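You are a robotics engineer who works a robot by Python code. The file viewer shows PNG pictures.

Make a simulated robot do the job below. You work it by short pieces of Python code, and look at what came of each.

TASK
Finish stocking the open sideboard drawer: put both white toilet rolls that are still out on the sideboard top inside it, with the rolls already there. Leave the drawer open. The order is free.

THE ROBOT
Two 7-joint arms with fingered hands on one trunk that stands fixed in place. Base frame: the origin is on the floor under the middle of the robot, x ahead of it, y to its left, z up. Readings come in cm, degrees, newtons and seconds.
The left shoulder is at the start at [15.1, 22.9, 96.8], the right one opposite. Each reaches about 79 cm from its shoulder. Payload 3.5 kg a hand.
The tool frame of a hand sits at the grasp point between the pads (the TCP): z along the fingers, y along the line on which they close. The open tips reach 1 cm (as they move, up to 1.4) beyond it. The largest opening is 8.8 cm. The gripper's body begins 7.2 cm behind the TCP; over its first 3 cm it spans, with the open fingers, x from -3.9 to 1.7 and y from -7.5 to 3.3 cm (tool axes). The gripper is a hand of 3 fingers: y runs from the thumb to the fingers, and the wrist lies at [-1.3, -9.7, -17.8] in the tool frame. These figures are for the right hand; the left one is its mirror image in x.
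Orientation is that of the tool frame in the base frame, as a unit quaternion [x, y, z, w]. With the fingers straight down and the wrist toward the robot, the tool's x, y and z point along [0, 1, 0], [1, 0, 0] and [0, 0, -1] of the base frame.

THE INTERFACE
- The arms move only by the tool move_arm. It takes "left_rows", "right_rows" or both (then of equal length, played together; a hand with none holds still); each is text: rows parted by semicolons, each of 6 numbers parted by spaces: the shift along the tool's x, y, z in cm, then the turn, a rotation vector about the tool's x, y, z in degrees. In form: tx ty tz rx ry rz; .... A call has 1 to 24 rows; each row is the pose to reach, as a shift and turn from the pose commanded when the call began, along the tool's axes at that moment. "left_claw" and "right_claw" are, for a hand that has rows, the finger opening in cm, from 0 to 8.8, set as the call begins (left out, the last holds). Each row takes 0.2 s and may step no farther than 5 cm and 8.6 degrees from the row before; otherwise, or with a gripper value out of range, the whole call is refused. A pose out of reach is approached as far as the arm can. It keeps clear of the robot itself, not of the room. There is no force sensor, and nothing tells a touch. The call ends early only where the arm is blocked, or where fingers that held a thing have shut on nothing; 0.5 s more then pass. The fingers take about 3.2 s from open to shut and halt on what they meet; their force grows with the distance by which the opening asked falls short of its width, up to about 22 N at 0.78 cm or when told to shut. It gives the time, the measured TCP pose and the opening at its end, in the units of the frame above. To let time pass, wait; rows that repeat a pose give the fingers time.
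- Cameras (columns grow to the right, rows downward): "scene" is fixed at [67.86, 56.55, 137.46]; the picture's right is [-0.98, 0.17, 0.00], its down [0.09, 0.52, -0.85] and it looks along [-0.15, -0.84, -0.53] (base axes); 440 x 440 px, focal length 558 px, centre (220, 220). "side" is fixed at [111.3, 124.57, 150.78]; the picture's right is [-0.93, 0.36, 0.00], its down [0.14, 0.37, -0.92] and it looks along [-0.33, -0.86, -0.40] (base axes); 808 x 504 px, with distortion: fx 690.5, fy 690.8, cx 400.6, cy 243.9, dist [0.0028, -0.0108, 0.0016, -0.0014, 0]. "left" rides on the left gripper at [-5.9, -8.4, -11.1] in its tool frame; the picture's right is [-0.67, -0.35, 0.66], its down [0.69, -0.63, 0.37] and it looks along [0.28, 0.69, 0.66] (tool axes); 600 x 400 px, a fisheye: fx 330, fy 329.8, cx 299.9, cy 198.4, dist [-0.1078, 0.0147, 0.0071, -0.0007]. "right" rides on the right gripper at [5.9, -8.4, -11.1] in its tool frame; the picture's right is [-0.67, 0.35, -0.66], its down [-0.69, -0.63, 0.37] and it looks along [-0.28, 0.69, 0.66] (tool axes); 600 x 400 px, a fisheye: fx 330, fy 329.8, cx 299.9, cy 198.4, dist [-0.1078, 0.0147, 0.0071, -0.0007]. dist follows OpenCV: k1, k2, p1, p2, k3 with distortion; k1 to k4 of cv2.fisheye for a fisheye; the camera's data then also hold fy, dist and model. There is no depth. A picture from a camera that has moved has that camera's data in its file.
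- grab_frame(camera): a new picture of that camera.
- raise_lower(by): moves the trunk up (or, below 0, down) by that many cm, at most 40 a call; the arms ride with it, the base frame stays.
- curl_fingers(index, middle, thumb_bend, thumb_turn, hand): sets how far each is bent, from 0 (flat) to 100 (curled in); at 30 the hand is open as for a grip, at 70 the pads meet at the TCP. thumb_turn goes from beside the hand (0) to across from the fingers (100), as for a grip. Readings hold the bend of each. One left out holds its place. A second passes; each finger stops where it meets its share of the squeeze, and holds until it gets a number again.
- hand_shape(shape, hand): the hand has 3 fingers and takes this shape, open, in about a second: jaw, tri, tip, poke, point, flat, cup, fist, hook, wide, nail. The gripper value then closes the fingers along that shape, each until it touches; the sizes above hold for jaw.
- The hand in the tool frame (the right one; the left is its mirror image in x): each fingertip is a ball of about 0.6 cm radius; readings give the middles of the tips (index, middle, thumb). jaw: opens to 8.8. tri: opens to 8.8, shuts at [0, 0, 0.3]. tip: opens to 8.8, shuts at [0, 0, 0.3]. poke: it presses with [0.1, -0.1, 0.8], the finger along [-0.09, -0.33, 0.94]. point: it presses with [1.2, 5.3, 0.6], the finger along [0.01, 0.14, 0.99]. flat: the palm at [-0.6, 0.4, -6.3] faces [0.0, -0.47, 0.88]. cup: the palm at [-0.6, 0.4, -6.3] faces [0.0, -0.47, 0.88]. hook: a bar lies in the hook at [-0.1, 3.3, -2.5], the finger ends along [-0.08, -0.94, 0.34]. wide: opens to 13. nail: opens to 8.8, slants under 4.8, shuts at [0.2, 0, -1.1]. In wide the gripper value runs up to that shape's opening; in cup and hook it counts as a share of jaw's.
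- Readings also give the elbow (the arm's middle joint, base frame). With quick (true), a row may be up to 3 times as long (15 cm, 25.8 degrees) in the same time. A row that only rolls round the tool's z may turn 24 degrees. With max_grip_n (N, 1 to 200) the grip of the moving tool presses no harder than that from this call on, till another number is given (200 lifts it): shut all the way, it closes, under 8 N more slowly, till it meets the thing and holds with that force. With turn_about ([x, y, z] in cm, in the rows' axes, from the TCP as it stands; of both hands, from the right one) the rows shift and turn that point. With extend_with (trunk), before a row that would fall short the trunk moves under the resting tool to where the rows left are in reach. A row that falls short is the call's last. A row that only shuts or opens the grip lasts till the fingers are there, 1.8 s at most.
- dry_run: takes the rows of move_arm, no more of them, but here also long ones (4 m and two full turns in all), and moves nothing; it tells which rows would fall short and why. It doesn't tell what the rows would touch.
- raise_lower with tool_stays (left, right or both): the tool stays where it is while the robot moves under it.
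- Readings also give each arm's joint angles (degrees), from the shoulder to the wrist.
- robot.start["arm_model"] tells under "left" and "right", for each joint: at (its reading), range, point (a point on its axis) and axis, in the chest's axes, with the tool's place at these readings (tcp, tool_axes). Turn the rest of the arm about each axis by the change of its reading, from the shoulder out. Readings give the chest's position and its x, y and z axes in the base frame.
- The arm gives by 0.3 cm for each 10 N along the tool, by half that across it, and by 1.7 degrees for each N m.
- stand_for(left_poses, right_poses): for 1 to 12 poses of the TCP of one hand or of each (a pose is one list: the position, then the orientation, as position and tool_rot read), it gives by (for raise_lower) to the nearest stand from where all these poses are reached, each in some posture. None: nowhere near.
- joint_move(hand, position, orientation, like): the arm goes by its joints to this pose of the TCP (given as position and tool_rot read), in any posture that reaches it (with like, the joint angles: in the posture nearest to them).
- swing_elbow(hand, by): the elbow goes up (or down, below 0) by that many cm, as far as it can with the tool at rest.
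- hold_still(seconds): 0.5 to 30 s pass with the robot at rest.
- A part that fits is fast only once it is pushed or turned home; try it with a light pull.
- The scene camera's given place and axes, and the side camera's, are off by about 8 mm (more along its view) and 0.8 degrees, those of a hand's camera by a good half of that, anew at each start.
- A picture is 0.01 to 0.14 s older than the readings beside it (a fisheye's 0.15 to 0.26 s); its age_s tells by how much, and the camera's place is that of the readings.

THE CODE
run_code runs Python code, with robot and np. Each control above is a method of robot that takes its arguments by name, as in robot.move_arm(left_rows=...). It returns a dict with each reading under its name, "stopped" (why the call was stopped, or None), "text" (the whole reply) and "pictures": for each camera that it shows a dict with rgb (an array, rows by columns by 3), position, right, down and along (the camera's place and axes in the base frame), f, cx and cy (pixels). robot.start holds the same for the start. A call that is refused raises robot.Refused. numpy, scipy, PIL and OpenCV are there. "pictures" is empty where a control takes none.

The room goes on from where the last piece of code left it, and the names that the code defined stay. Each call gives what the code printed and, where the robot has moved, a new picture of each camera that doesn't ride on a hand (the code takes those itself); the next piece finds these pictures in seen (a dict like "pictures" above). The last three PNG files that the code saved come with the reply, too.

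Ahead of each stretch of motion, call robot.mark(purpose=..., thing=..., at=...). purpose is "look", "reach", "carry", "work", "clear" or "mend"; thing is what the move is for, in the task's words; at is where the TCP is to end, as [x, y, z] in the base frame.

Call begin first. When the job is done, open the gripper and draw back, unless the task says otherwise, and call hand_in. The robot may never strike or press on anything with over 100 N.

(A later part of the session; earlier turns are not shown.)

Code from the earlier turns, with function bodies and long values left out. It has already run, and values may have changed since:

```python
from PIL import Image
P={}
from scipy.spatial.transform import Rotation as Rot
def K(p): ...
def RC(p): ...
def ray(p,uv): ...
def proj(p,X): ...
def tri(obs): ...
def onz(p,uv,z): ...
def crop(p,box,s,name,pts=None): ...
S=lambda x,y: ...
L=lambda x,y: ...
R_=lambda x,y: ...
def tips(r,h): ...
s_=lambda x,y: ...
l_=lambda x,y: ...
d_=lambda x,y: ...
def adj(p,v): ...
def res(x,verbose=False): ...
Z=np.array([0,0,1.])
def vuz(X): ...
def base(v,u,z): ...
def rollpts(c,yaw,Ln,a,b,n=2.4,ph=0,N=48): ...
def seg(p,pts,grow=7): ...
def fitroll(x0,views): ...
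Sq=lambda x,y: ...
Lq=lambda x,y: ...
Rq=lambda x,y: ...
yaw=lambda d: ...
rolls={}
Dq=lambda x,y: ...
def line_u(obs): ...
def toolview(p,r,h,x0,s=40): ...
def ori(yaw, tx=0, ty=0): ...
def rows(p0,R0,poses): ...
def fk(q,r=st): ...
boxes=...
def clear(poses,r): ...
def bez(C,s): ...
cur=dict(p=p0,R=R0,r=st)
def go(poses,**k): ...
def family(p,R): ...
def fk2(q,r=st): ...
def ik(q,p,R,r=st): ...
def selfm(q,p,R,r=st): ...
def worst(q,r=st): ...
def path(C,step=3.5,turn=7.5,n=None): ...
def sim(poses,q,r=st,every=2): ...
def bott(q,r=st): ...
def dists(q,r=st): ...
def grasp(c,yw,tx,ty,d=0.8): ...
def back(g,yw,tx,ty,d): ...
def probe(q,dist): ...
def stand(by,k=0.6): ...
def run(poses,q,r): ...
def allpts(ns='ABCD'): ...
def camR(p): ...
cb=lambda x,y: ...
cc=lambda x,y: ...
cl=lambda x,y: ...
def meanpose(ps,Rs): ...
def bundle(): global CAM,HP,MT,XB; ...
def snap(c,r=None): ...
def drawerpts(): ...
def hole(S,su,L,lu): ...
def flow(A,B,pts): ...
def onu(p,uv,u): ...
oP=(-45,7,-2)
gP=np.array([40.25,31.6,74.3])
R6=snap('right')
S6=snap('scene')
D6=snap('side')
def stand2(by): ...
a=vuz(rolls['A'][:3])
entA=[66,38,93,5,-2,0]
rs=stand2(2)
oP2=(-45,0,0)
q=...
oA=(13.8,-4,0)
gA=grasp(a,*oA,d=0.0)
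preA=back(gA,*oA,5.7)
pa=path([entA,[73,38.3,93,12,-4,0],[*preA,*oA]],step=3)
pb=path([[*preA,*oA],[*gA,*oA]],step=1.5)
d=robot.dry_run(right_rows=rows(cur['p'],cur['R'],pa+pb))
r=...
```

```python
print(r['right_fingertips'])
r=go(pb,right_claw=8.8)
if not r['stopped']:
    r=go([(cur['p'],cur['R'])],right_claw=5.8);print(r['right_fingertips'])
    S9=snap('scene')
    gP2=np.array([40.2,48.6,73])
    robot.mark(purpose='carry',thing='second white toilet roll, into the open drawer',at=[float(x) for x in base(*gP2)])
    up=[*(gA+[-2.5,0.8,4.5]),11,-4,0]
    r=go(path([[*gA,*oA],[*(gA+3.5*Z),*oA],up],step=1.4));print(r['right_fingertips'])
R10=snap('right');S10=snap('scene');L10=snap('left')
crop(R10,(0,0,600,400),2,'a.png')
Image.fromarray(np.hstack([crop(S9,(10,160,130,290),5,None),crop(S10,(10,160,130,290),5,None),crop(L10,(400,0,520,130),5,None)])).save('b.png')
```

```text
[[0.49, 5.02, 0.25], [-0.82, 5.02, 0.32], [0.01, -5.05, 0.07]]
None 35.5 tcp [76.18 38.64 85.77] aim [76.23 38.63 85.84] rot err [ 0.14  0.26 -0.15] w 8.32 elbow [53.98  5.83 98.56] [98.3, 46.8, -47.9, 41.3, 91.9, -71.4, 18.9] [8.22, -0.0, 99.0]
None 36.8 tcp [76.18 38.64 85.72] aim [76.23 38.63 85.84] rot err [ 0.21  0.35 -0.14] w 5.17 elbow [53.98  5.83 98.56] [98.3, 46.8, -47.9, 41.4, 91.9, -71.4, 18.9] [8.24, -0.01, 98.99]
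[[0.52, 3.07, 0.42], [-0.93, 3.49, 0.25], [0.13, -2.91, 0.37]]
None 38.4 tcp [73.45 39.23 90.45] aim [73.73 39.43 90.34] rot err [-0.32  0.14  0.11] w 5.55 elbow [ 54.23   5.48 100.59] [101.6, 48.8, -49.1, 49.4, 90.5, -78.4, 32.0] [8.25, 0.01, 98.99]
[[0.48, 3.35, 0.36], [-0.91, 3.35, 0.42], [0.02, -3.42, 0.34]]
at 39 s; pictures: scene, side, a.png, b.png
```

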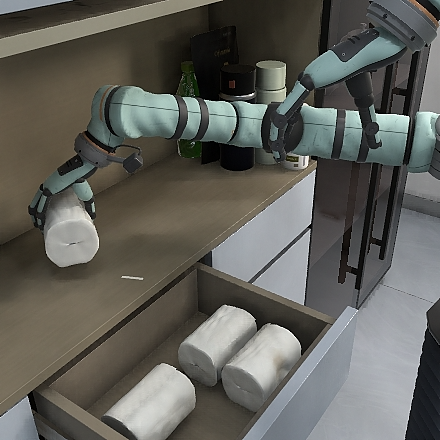

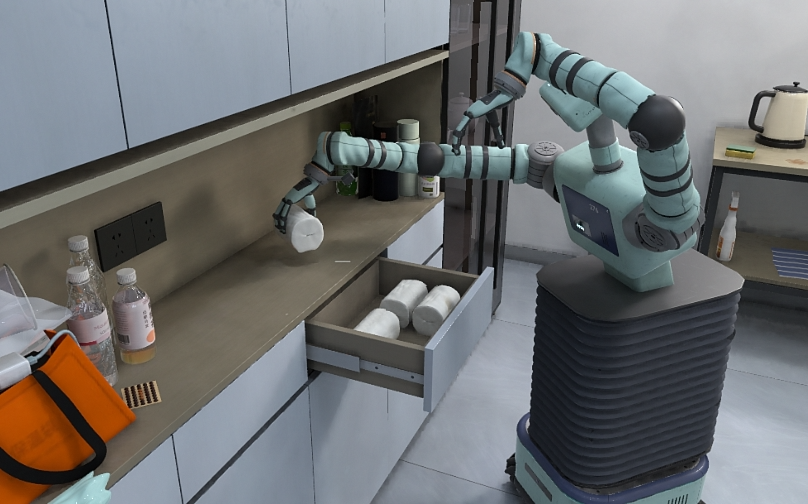

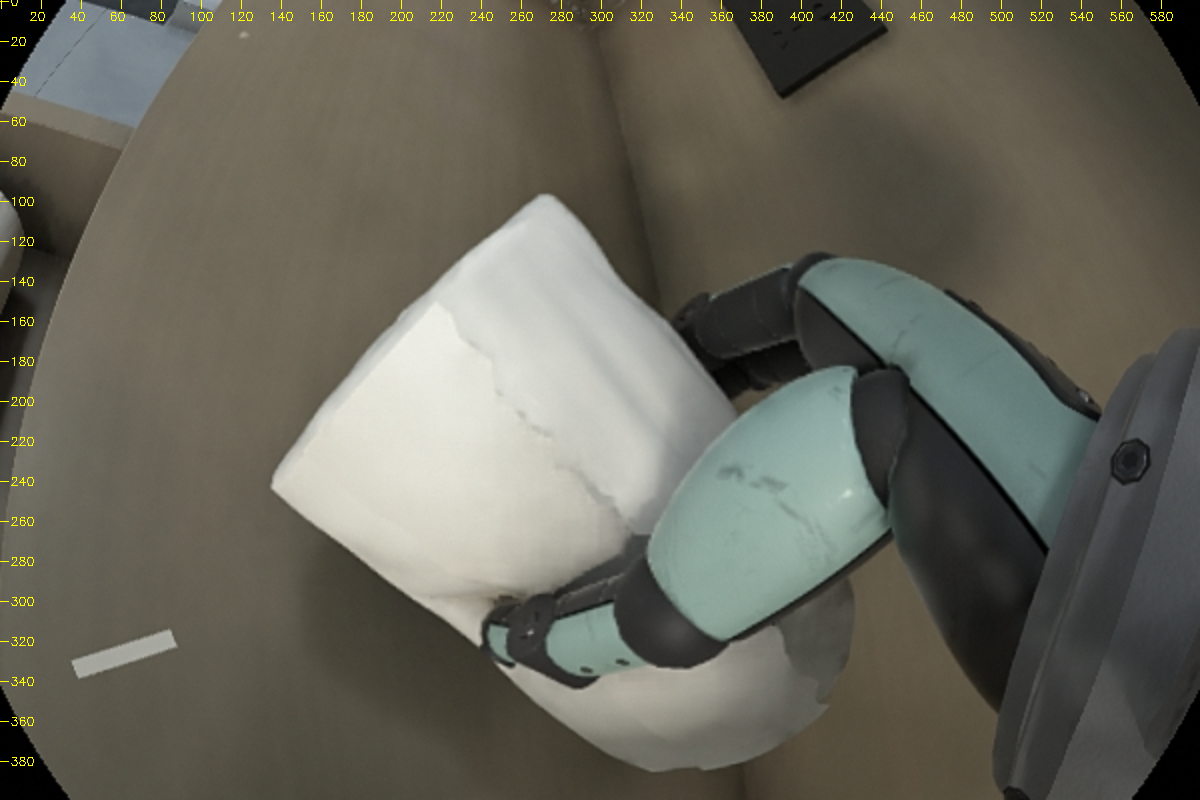

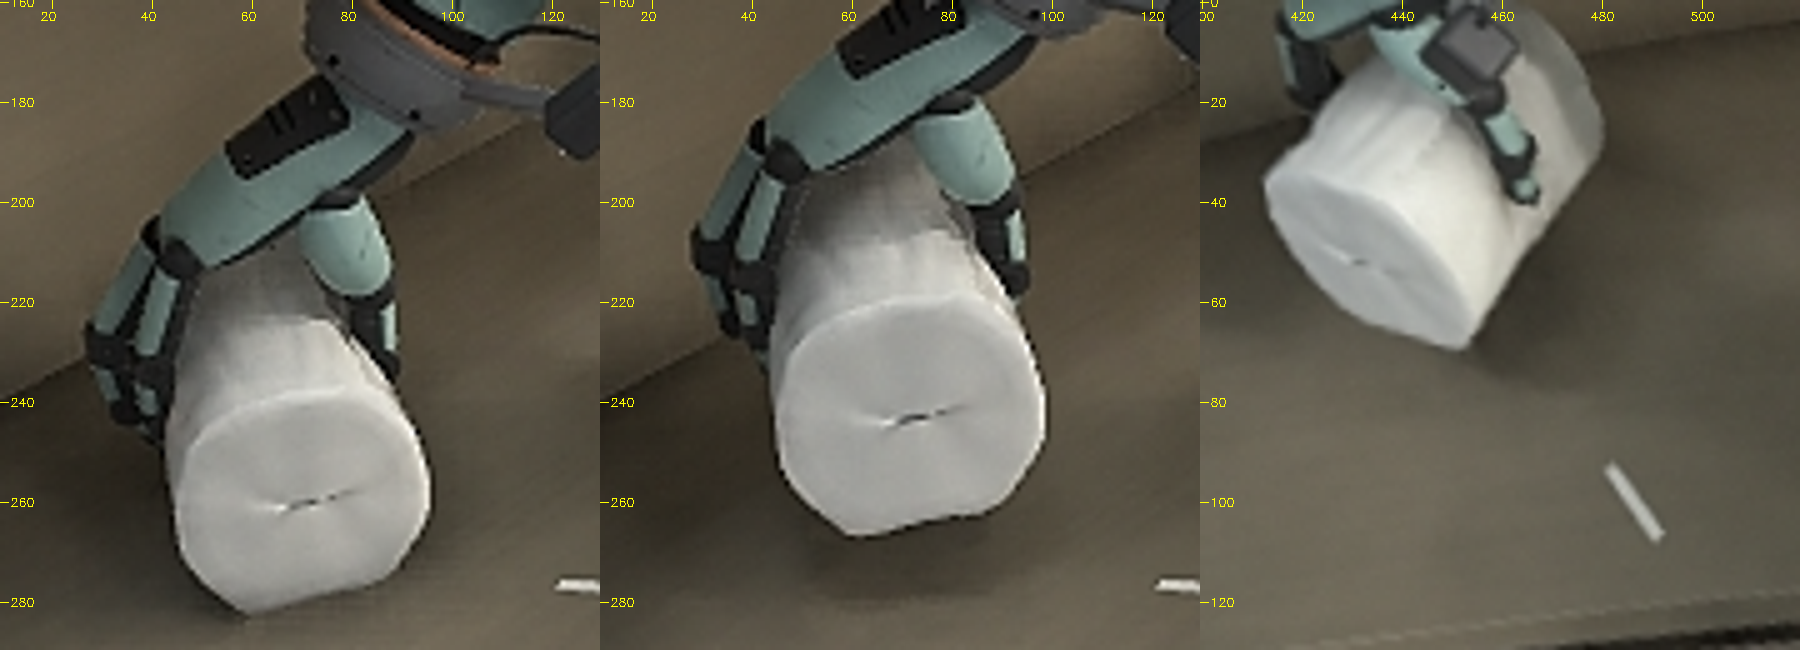

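```python
oP2=(-45,0,0)
pc=path([up,[58,44,91.5,-15,-3,0],[44,48.6,88.5,-42,0,0],[40.3,48.6,82.5,*oP2]],step=3.2,turn=7)
sim(pc,r['right_joint angles'],r,1)
d=robot.dry_run(right_rows=rows(cur['p'],cur['R'],pc+[(base(40.3,48.6,72.5),ori(*oP2))]));print(d['text'])
if 'every row' in d['text']:
    r=go(pc)
    R6=snap('right');S6=snap('scene');L6=snap('left');D6=snap('side')
    crop(R6,(0,0,600,400),2,'a.png',proj(R6,allpts('CD')))
    hp=rollpts(np.array(r['right_position'])-.6*Z,45,11.6,3.9,3.9,2.5)
    Image.fromarray(np.hstack([crop(S6,(110,240,310,440),4,None,proj(S6,hp)),crop(D6,(345,240,505,400),5,None,proj(D6,hp))])).save('b.png')
    crop(L6,(350,130,600,330),4,'c.png',proj(L6,np.r_[allpts('CD'),hp]))
```

```text
0 [72.4 39.8 90.4] [101.  49. -50.  52.  89. -79.  38.] [ 54.   6. 100.] (10.0, 'upper')
1 [69.9 40.6 90.5] [102.  49. -53.  59.  86. -82.  51.] [ 54.   5. 100.] (9.8, 'upper')
2 [66.8 41.5 90.6] [103.  49. -56.  66.  84. -87.  65.] [ 54.   6. 101.] (9.7, 'upper')
3 [63.8 42.4 90.5] [104.  47. -58.  70.  84. -93.  79.] [ 54.   7. 101.] (10.0, 'upper')
4 [60.7 43.3 90.3] [ 106.   44.  -61.   72.   85. -100.   91.] [ 53.   8. 101.] (11.2, 'upper')
5 [57.7 44.2 90. ] [ 108.   41.  -63.   73.   87. -107.  104.] [ 52.  10. 102.] (9.7, 'lefthand')
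6 [54.6 45.1 89.5] [ 110.   37.  -66.   73.   90. -113.  115.] [ 50.  12. 102.] (7.0, 'lefthand')
7 [51.6 46.  88.9] [ 112.   32.  -68.   72.   94. -119.  126.] [ 49.  14. 102.] (4.8, 'lefthand')
8 [48.7 46.8 88. ] [ 114.   28.  -71.   69.   99. -124.  137.] [ 47.  16. 103.] (3.8, 'lefthand')
9 [45.8 47.6 86.9] [ 116.   23.  -73.   66.  103. -128.  146.] [ 45.  18. 103.] (4.3, 'lefthand')
10 [43.1 48.2 85.3] [ 117.   18.  -75.   62.  107. -130.  153.] [ 43.  19. 102.] (5.9, 'lefthand')
11 [41.2 48.5 83.6] [ 117.   14.  -77.   60.  108. -130.  158.] [ 41.  20. 102.] (4.3, 'panel')
12 [40.3 48.6 82.5] [ 116.   13.  -78.   60.  108. -130.  160.] [ 41.  20. 101.] (2.8, 'panel')
every row is in reach
right fingertips at the last pose, as now bent (base frame): [[65.5, 3.9, 72.2], [64.6, 2.8, 72.2], [60.4, 8.3, 72.3]]
None 45.5 tcp [40.3  48.68 82.58] aim [40.3 48.6 82.5] rot err [-0.19  0.17 -0.08] w 5.55 elbow [ 40.19  19.78 101.9 ] [117.8, 13.3, -80.1, 60.1, 110.2, -129.1, 159.8] [8.18, 0.03, 98.9]
at 46 s; pictures: scene, side, a.png, b.png, c.png
```

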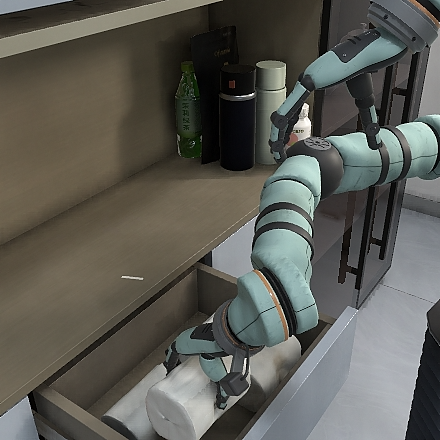

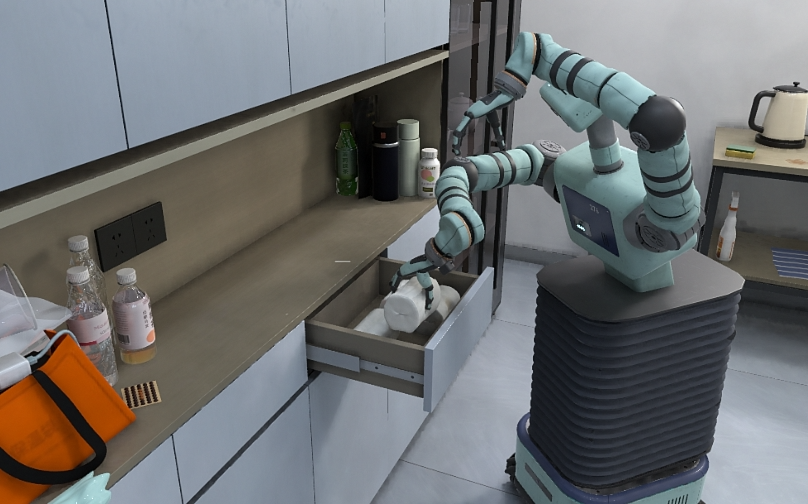

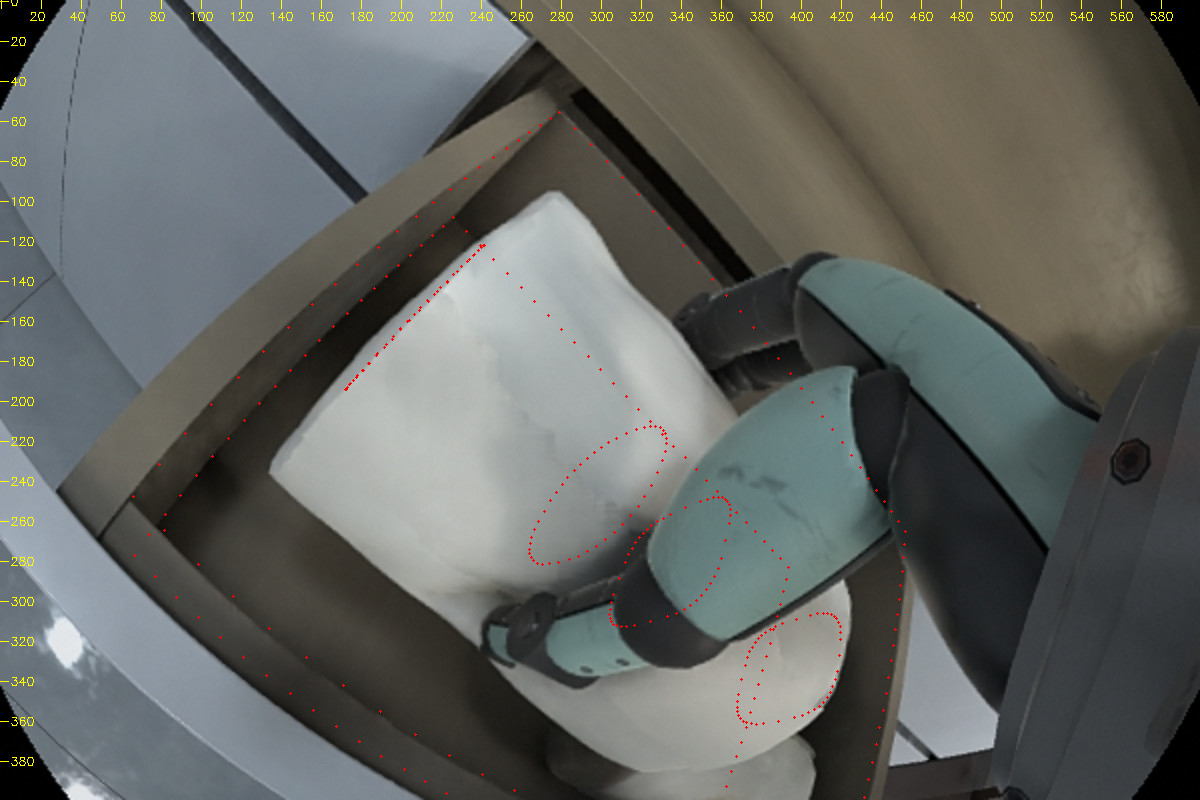

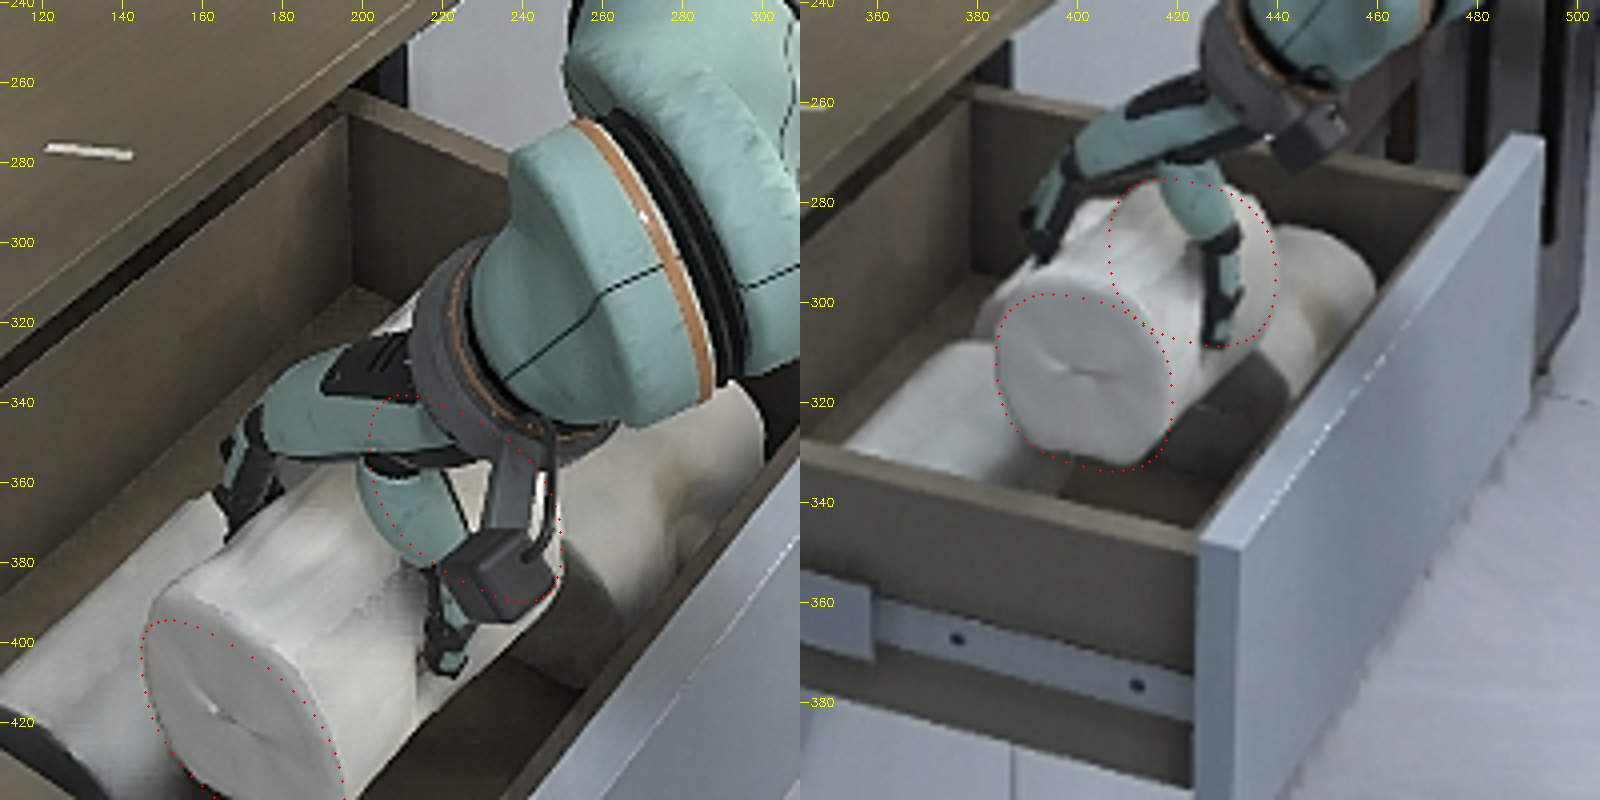

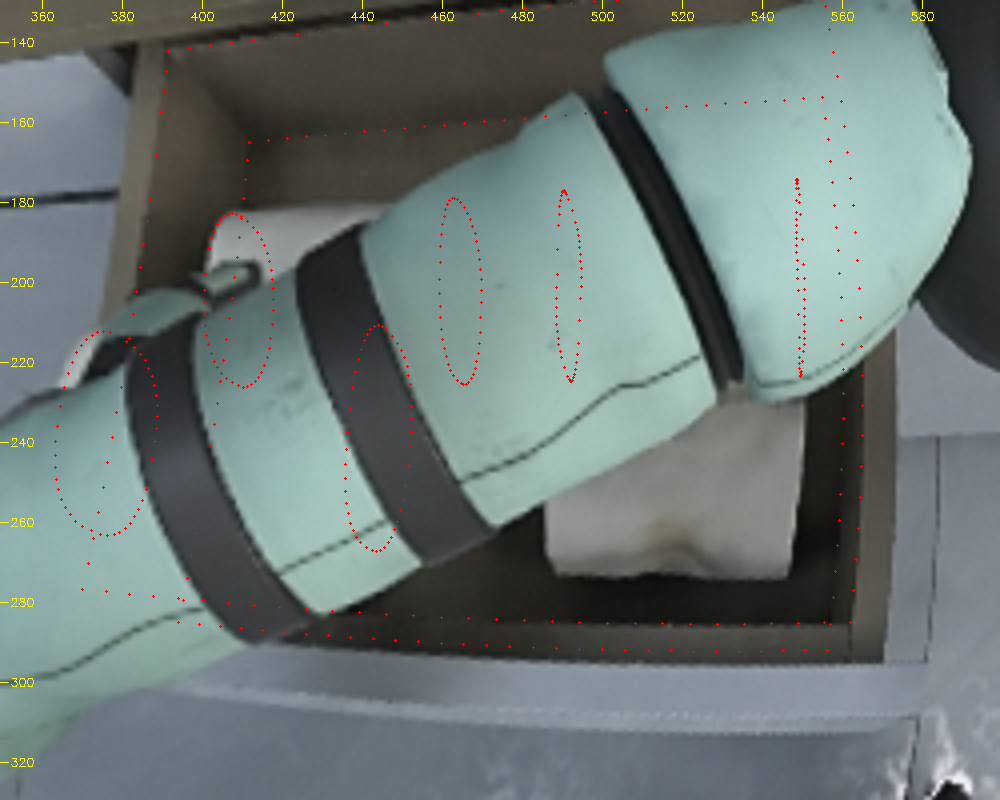

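```python
gP2=np.array([40.12,48.5,72.35]);oP3=(-45,1.5,0)
robot.mark(purpose='carry',thing='second white toilet roll, into the open drawer',at=[float(x) for x in base(*gP2)])
r=go(path([[*vuz(cur['p']),*oP2],[*gP2,*oP3]],step=1.5))
if not r['stopped']:
    robot.mark(purpose='clear',thing='second white toilet roll, now in the drawer',at=[float(x) for x in base(*gP2)])
    r=go([(cur['p'],cur['R'])],right_claw=8.2)
print(r['right_fingertips'])
R6=snap('right');S6=snap('scene');D6=snap('side')
crop(R6,(0,0,600,400),2,'a.png',proj(R6,allpts('CD')))
Image.fromarray(np.hstack([crop(S6,(100,240,300,440),4,None,proj(S6,allpts('D'))),crop(D6,(345,240,505,400),5,None)])).save('b.png')
```

```text
None 48.8 tcp [40.12 48.56 72.33] aim [40.12 48.5  72.35] rot err [-0.27  0.01 -0.08] w 5.55 elbow [40.22 20.72 95.85] [107.7, 9.4, -83.0, 57.1, 97.4, -118.1, 156.4] [8.18, 0.03, 98.9]
None 50.0 tcp [40.12 48.61 72.36] aim [40.12 48.5  72.35] rot err [-0.27  0.01 -0.08] w 7.98 elbow [40.22 20.72 95.85] [107.8, 9.3, -83.0, 56.9, 97.4, -118.0, 156.3] [8.16, 0.03, 98.9]
[[0.49, 4.67, 0.35], [-0.87, 4.7, 0.25], [0.01, -4.79, 0.18]]
at 50 s; pictures: scene, side, a.png, b.png
```

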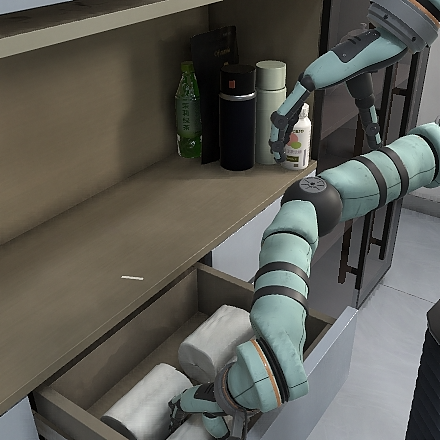

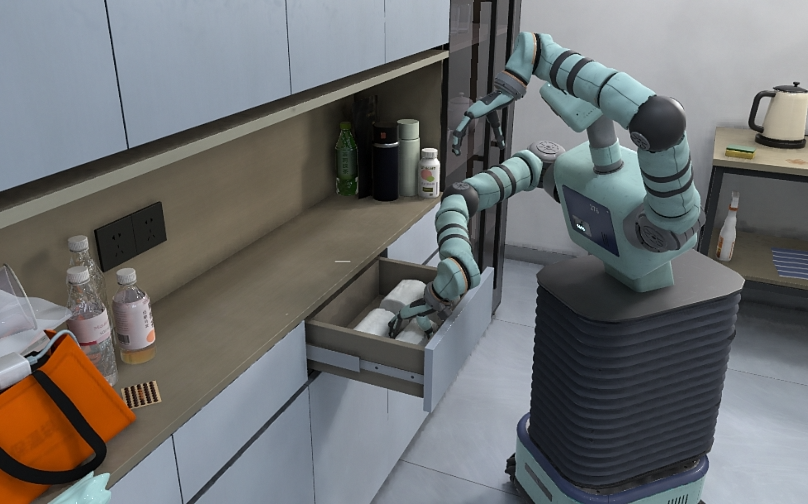

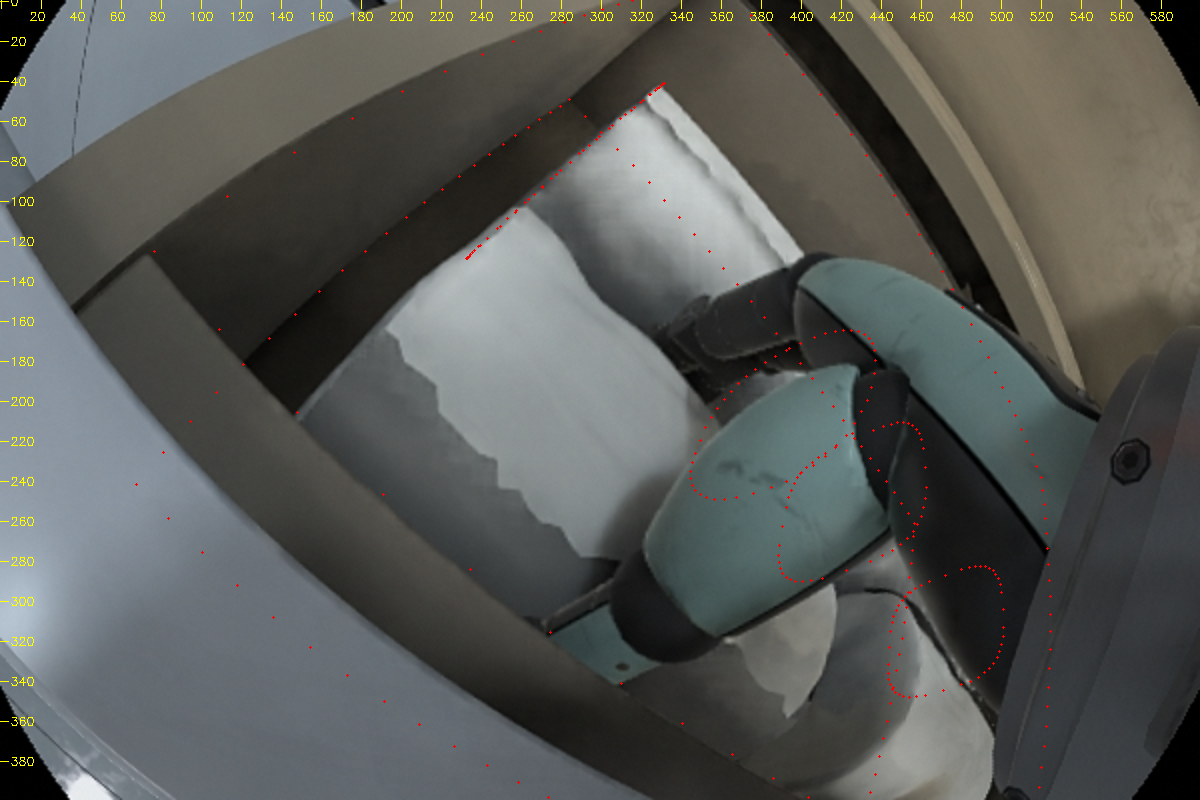

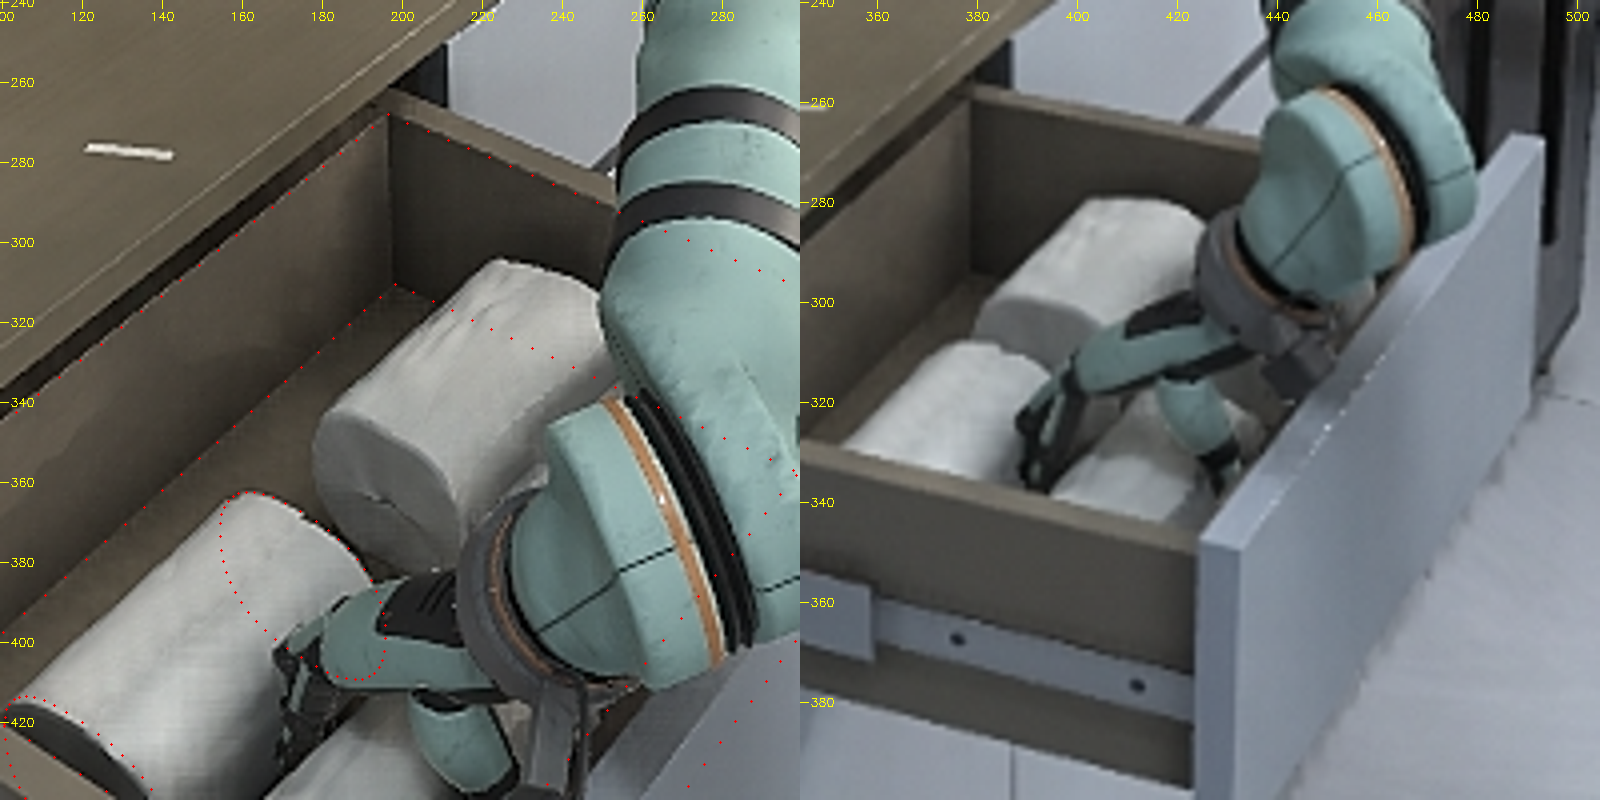

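```python
end=[50,43,91,-15,0,0]
pe=path([[*gP2,*oP3],[40.15,48.5,83,*oP3],[40.3,48.5,84,*oP3],[42,48,88,-40,0,0],end],step=2.3)
sim(pe,r['right_joint angles'],r,1)
d=robot.dry_run(right_rows=rows(cur['p'],cur['R'],pe));print(d['text'])
if 'every row' in d['text']:
    robot.mark(purpose='clear',thing='open sideboard drawer with the rolls',at=[float(x) for x in base(*end[:3])])
    r=go(pe)
    R6=snap('right');S6=snap('scene');L6=snap('left')
    crop(R6,(0,0,600,400),2,'a.png',proj(R6,allpts('CD')))
    Image.fromarray(np.hstack([crop(P['scene'],(0,0,440,440),2,None),crop(S6,(0,0,440,440),2,None)])).save('b.png')
    crop(L6,(350,130,600,330),4,'c.png',proj(L6,drawerpts()))
```

```text
0 [40.1 48.5 73.3] [ 108.   10.  -82.   57.   98. -118.  156.] [40. 20. 96.] (1.7, 'panel')
1 [40.1 48.5 75. ] [ 110.   11.  -82.   58.  100. -120.  156.] [40. 20. 97.] (1.7, 'panel')
2 [40.2 48.5 77.2] [ 112.   12.  -81.   59.  103. -122.  157.] [41. 20. 98.] (1.8, 'panel')
3 [40.2 48.5 79.3] [ 114.   13.  -80.   60.  105. -125.  158.] [ 41.  20. 100.] (1.8, 'panel')
4 [40.4 48.4 81.4] [ 116.   14.  -79.   61.  108. -127.  158.] [ 41.  20. 101.] (2.4, 'panel')
5 [40.9 48.2 83.5] [ 117.   16.  -79.   62.  109. -128.  157.] [ 42.  20. 102.] (4.0, 'panel')
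6 [41.8 47.8 85.4] [ 118.   19.  -77.   65.  109. -128.  154.] [ 43.  19. 103.] (5.6, 'lefthand')
7 [43.1 47.1 86.9] [ 118.   23.  -76.   69.  108. -128.  150.] [ 44.  18. 104.] (4.1, 'lefthand')
8 [44.6 46.3 88.2] [ 117.   27.  -73.   74.  106. -127.  144.] [ 46.  16. 104.] (2.8, 'lefthand')
9 [46.2 45.3 89.2] [ 115.   31.  -70.   78.  103. -125.  137.] [ 48.  15. 104.] (2.0, 'lefthand')
10 [47.9 44.3 90.1] [ 113.   35.  -67.   81.  100. -122.  130.] [ 49.  13. 103.] (2.0, 'lefthand')
11 [49.2 43.5 90.7] [ 111.   39.  -65.   84.   98. -120.  123.] [ 51.  11. 103.] (2.6, 'lefthand')
12 [50. 43. 91.] [ 110.   40.  -63.   85.   97. -118.  119.] [ 51.  10. 103.] (3.1, 'lefthand')
every row is in reach
right fingertips at the last pose, as now bent (base frame): [[70.4, -5.6, 90.8], [70.0, -7.0, 90.8], [61.1, -3.6, 90.9]]
None 53.8 tcp [49.98 42.99 90.94] aim [50. 43. 91.] rot err [-0.3   0.2  -0.11] w 7.97 elbow [ 51.37  10.27 103.71] [111.5, 40.6, -64.5, 85.7, 98.5, -118.8, 119.7] [8.12, -0.08, 99.03]
at 54 s; pictures: scene, side, a.png, b.png, c.png
```

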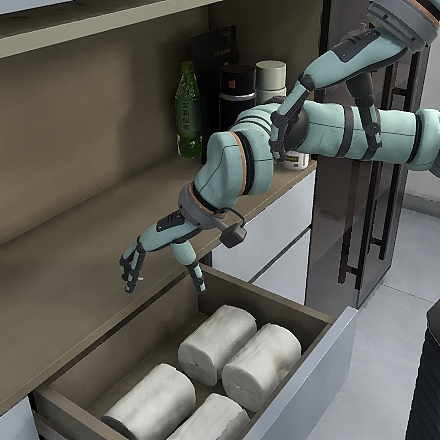

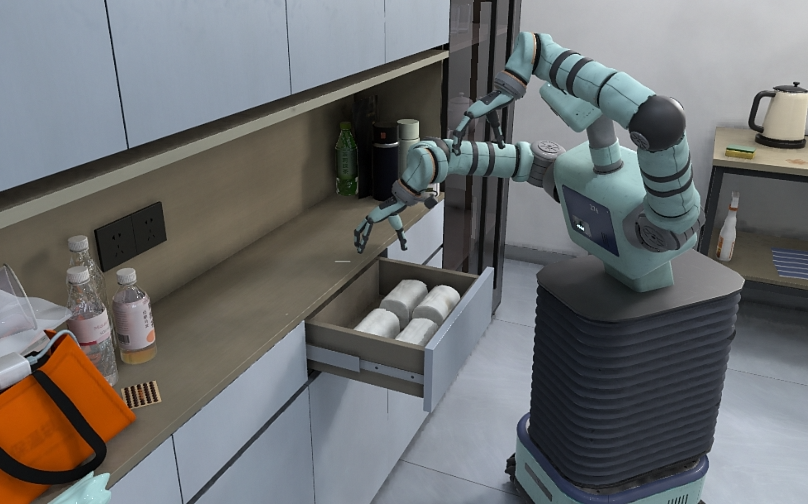

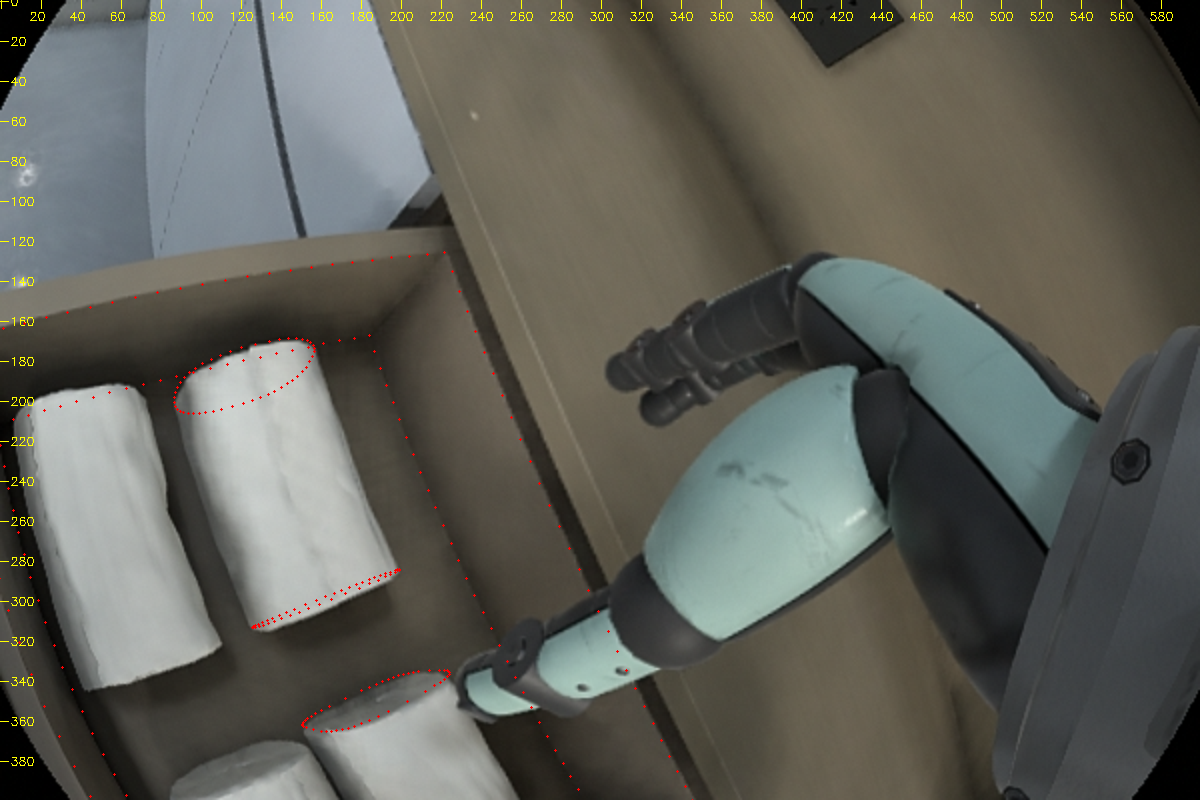

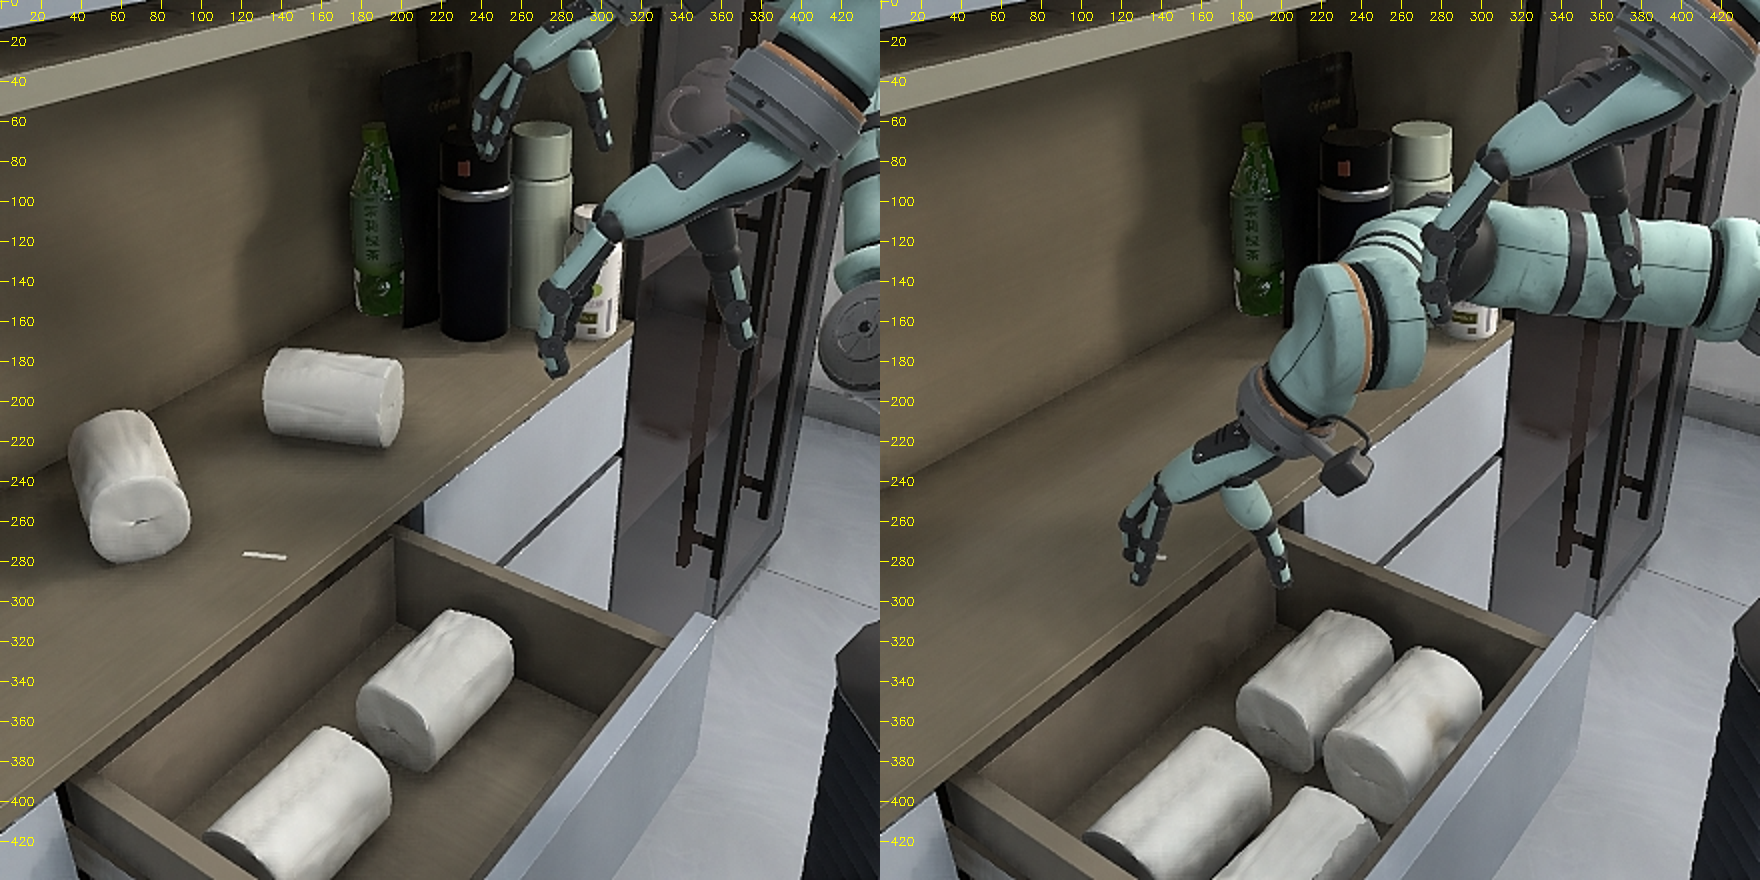

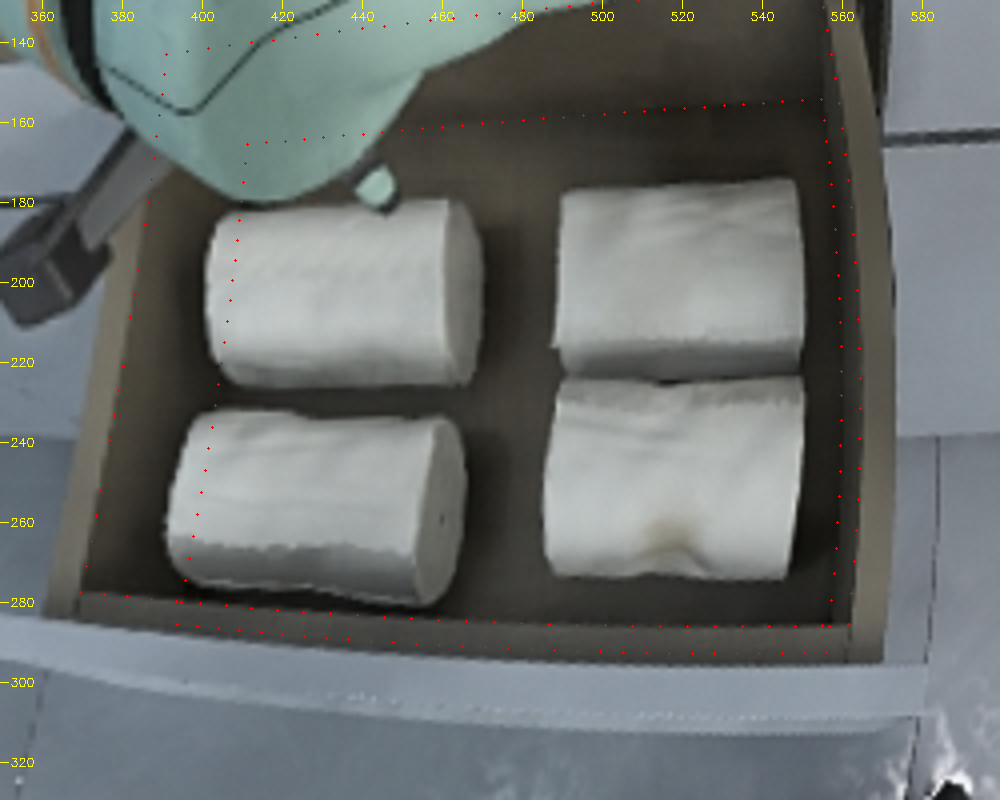

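Request:
hand_in()

```text
Handed in.
```

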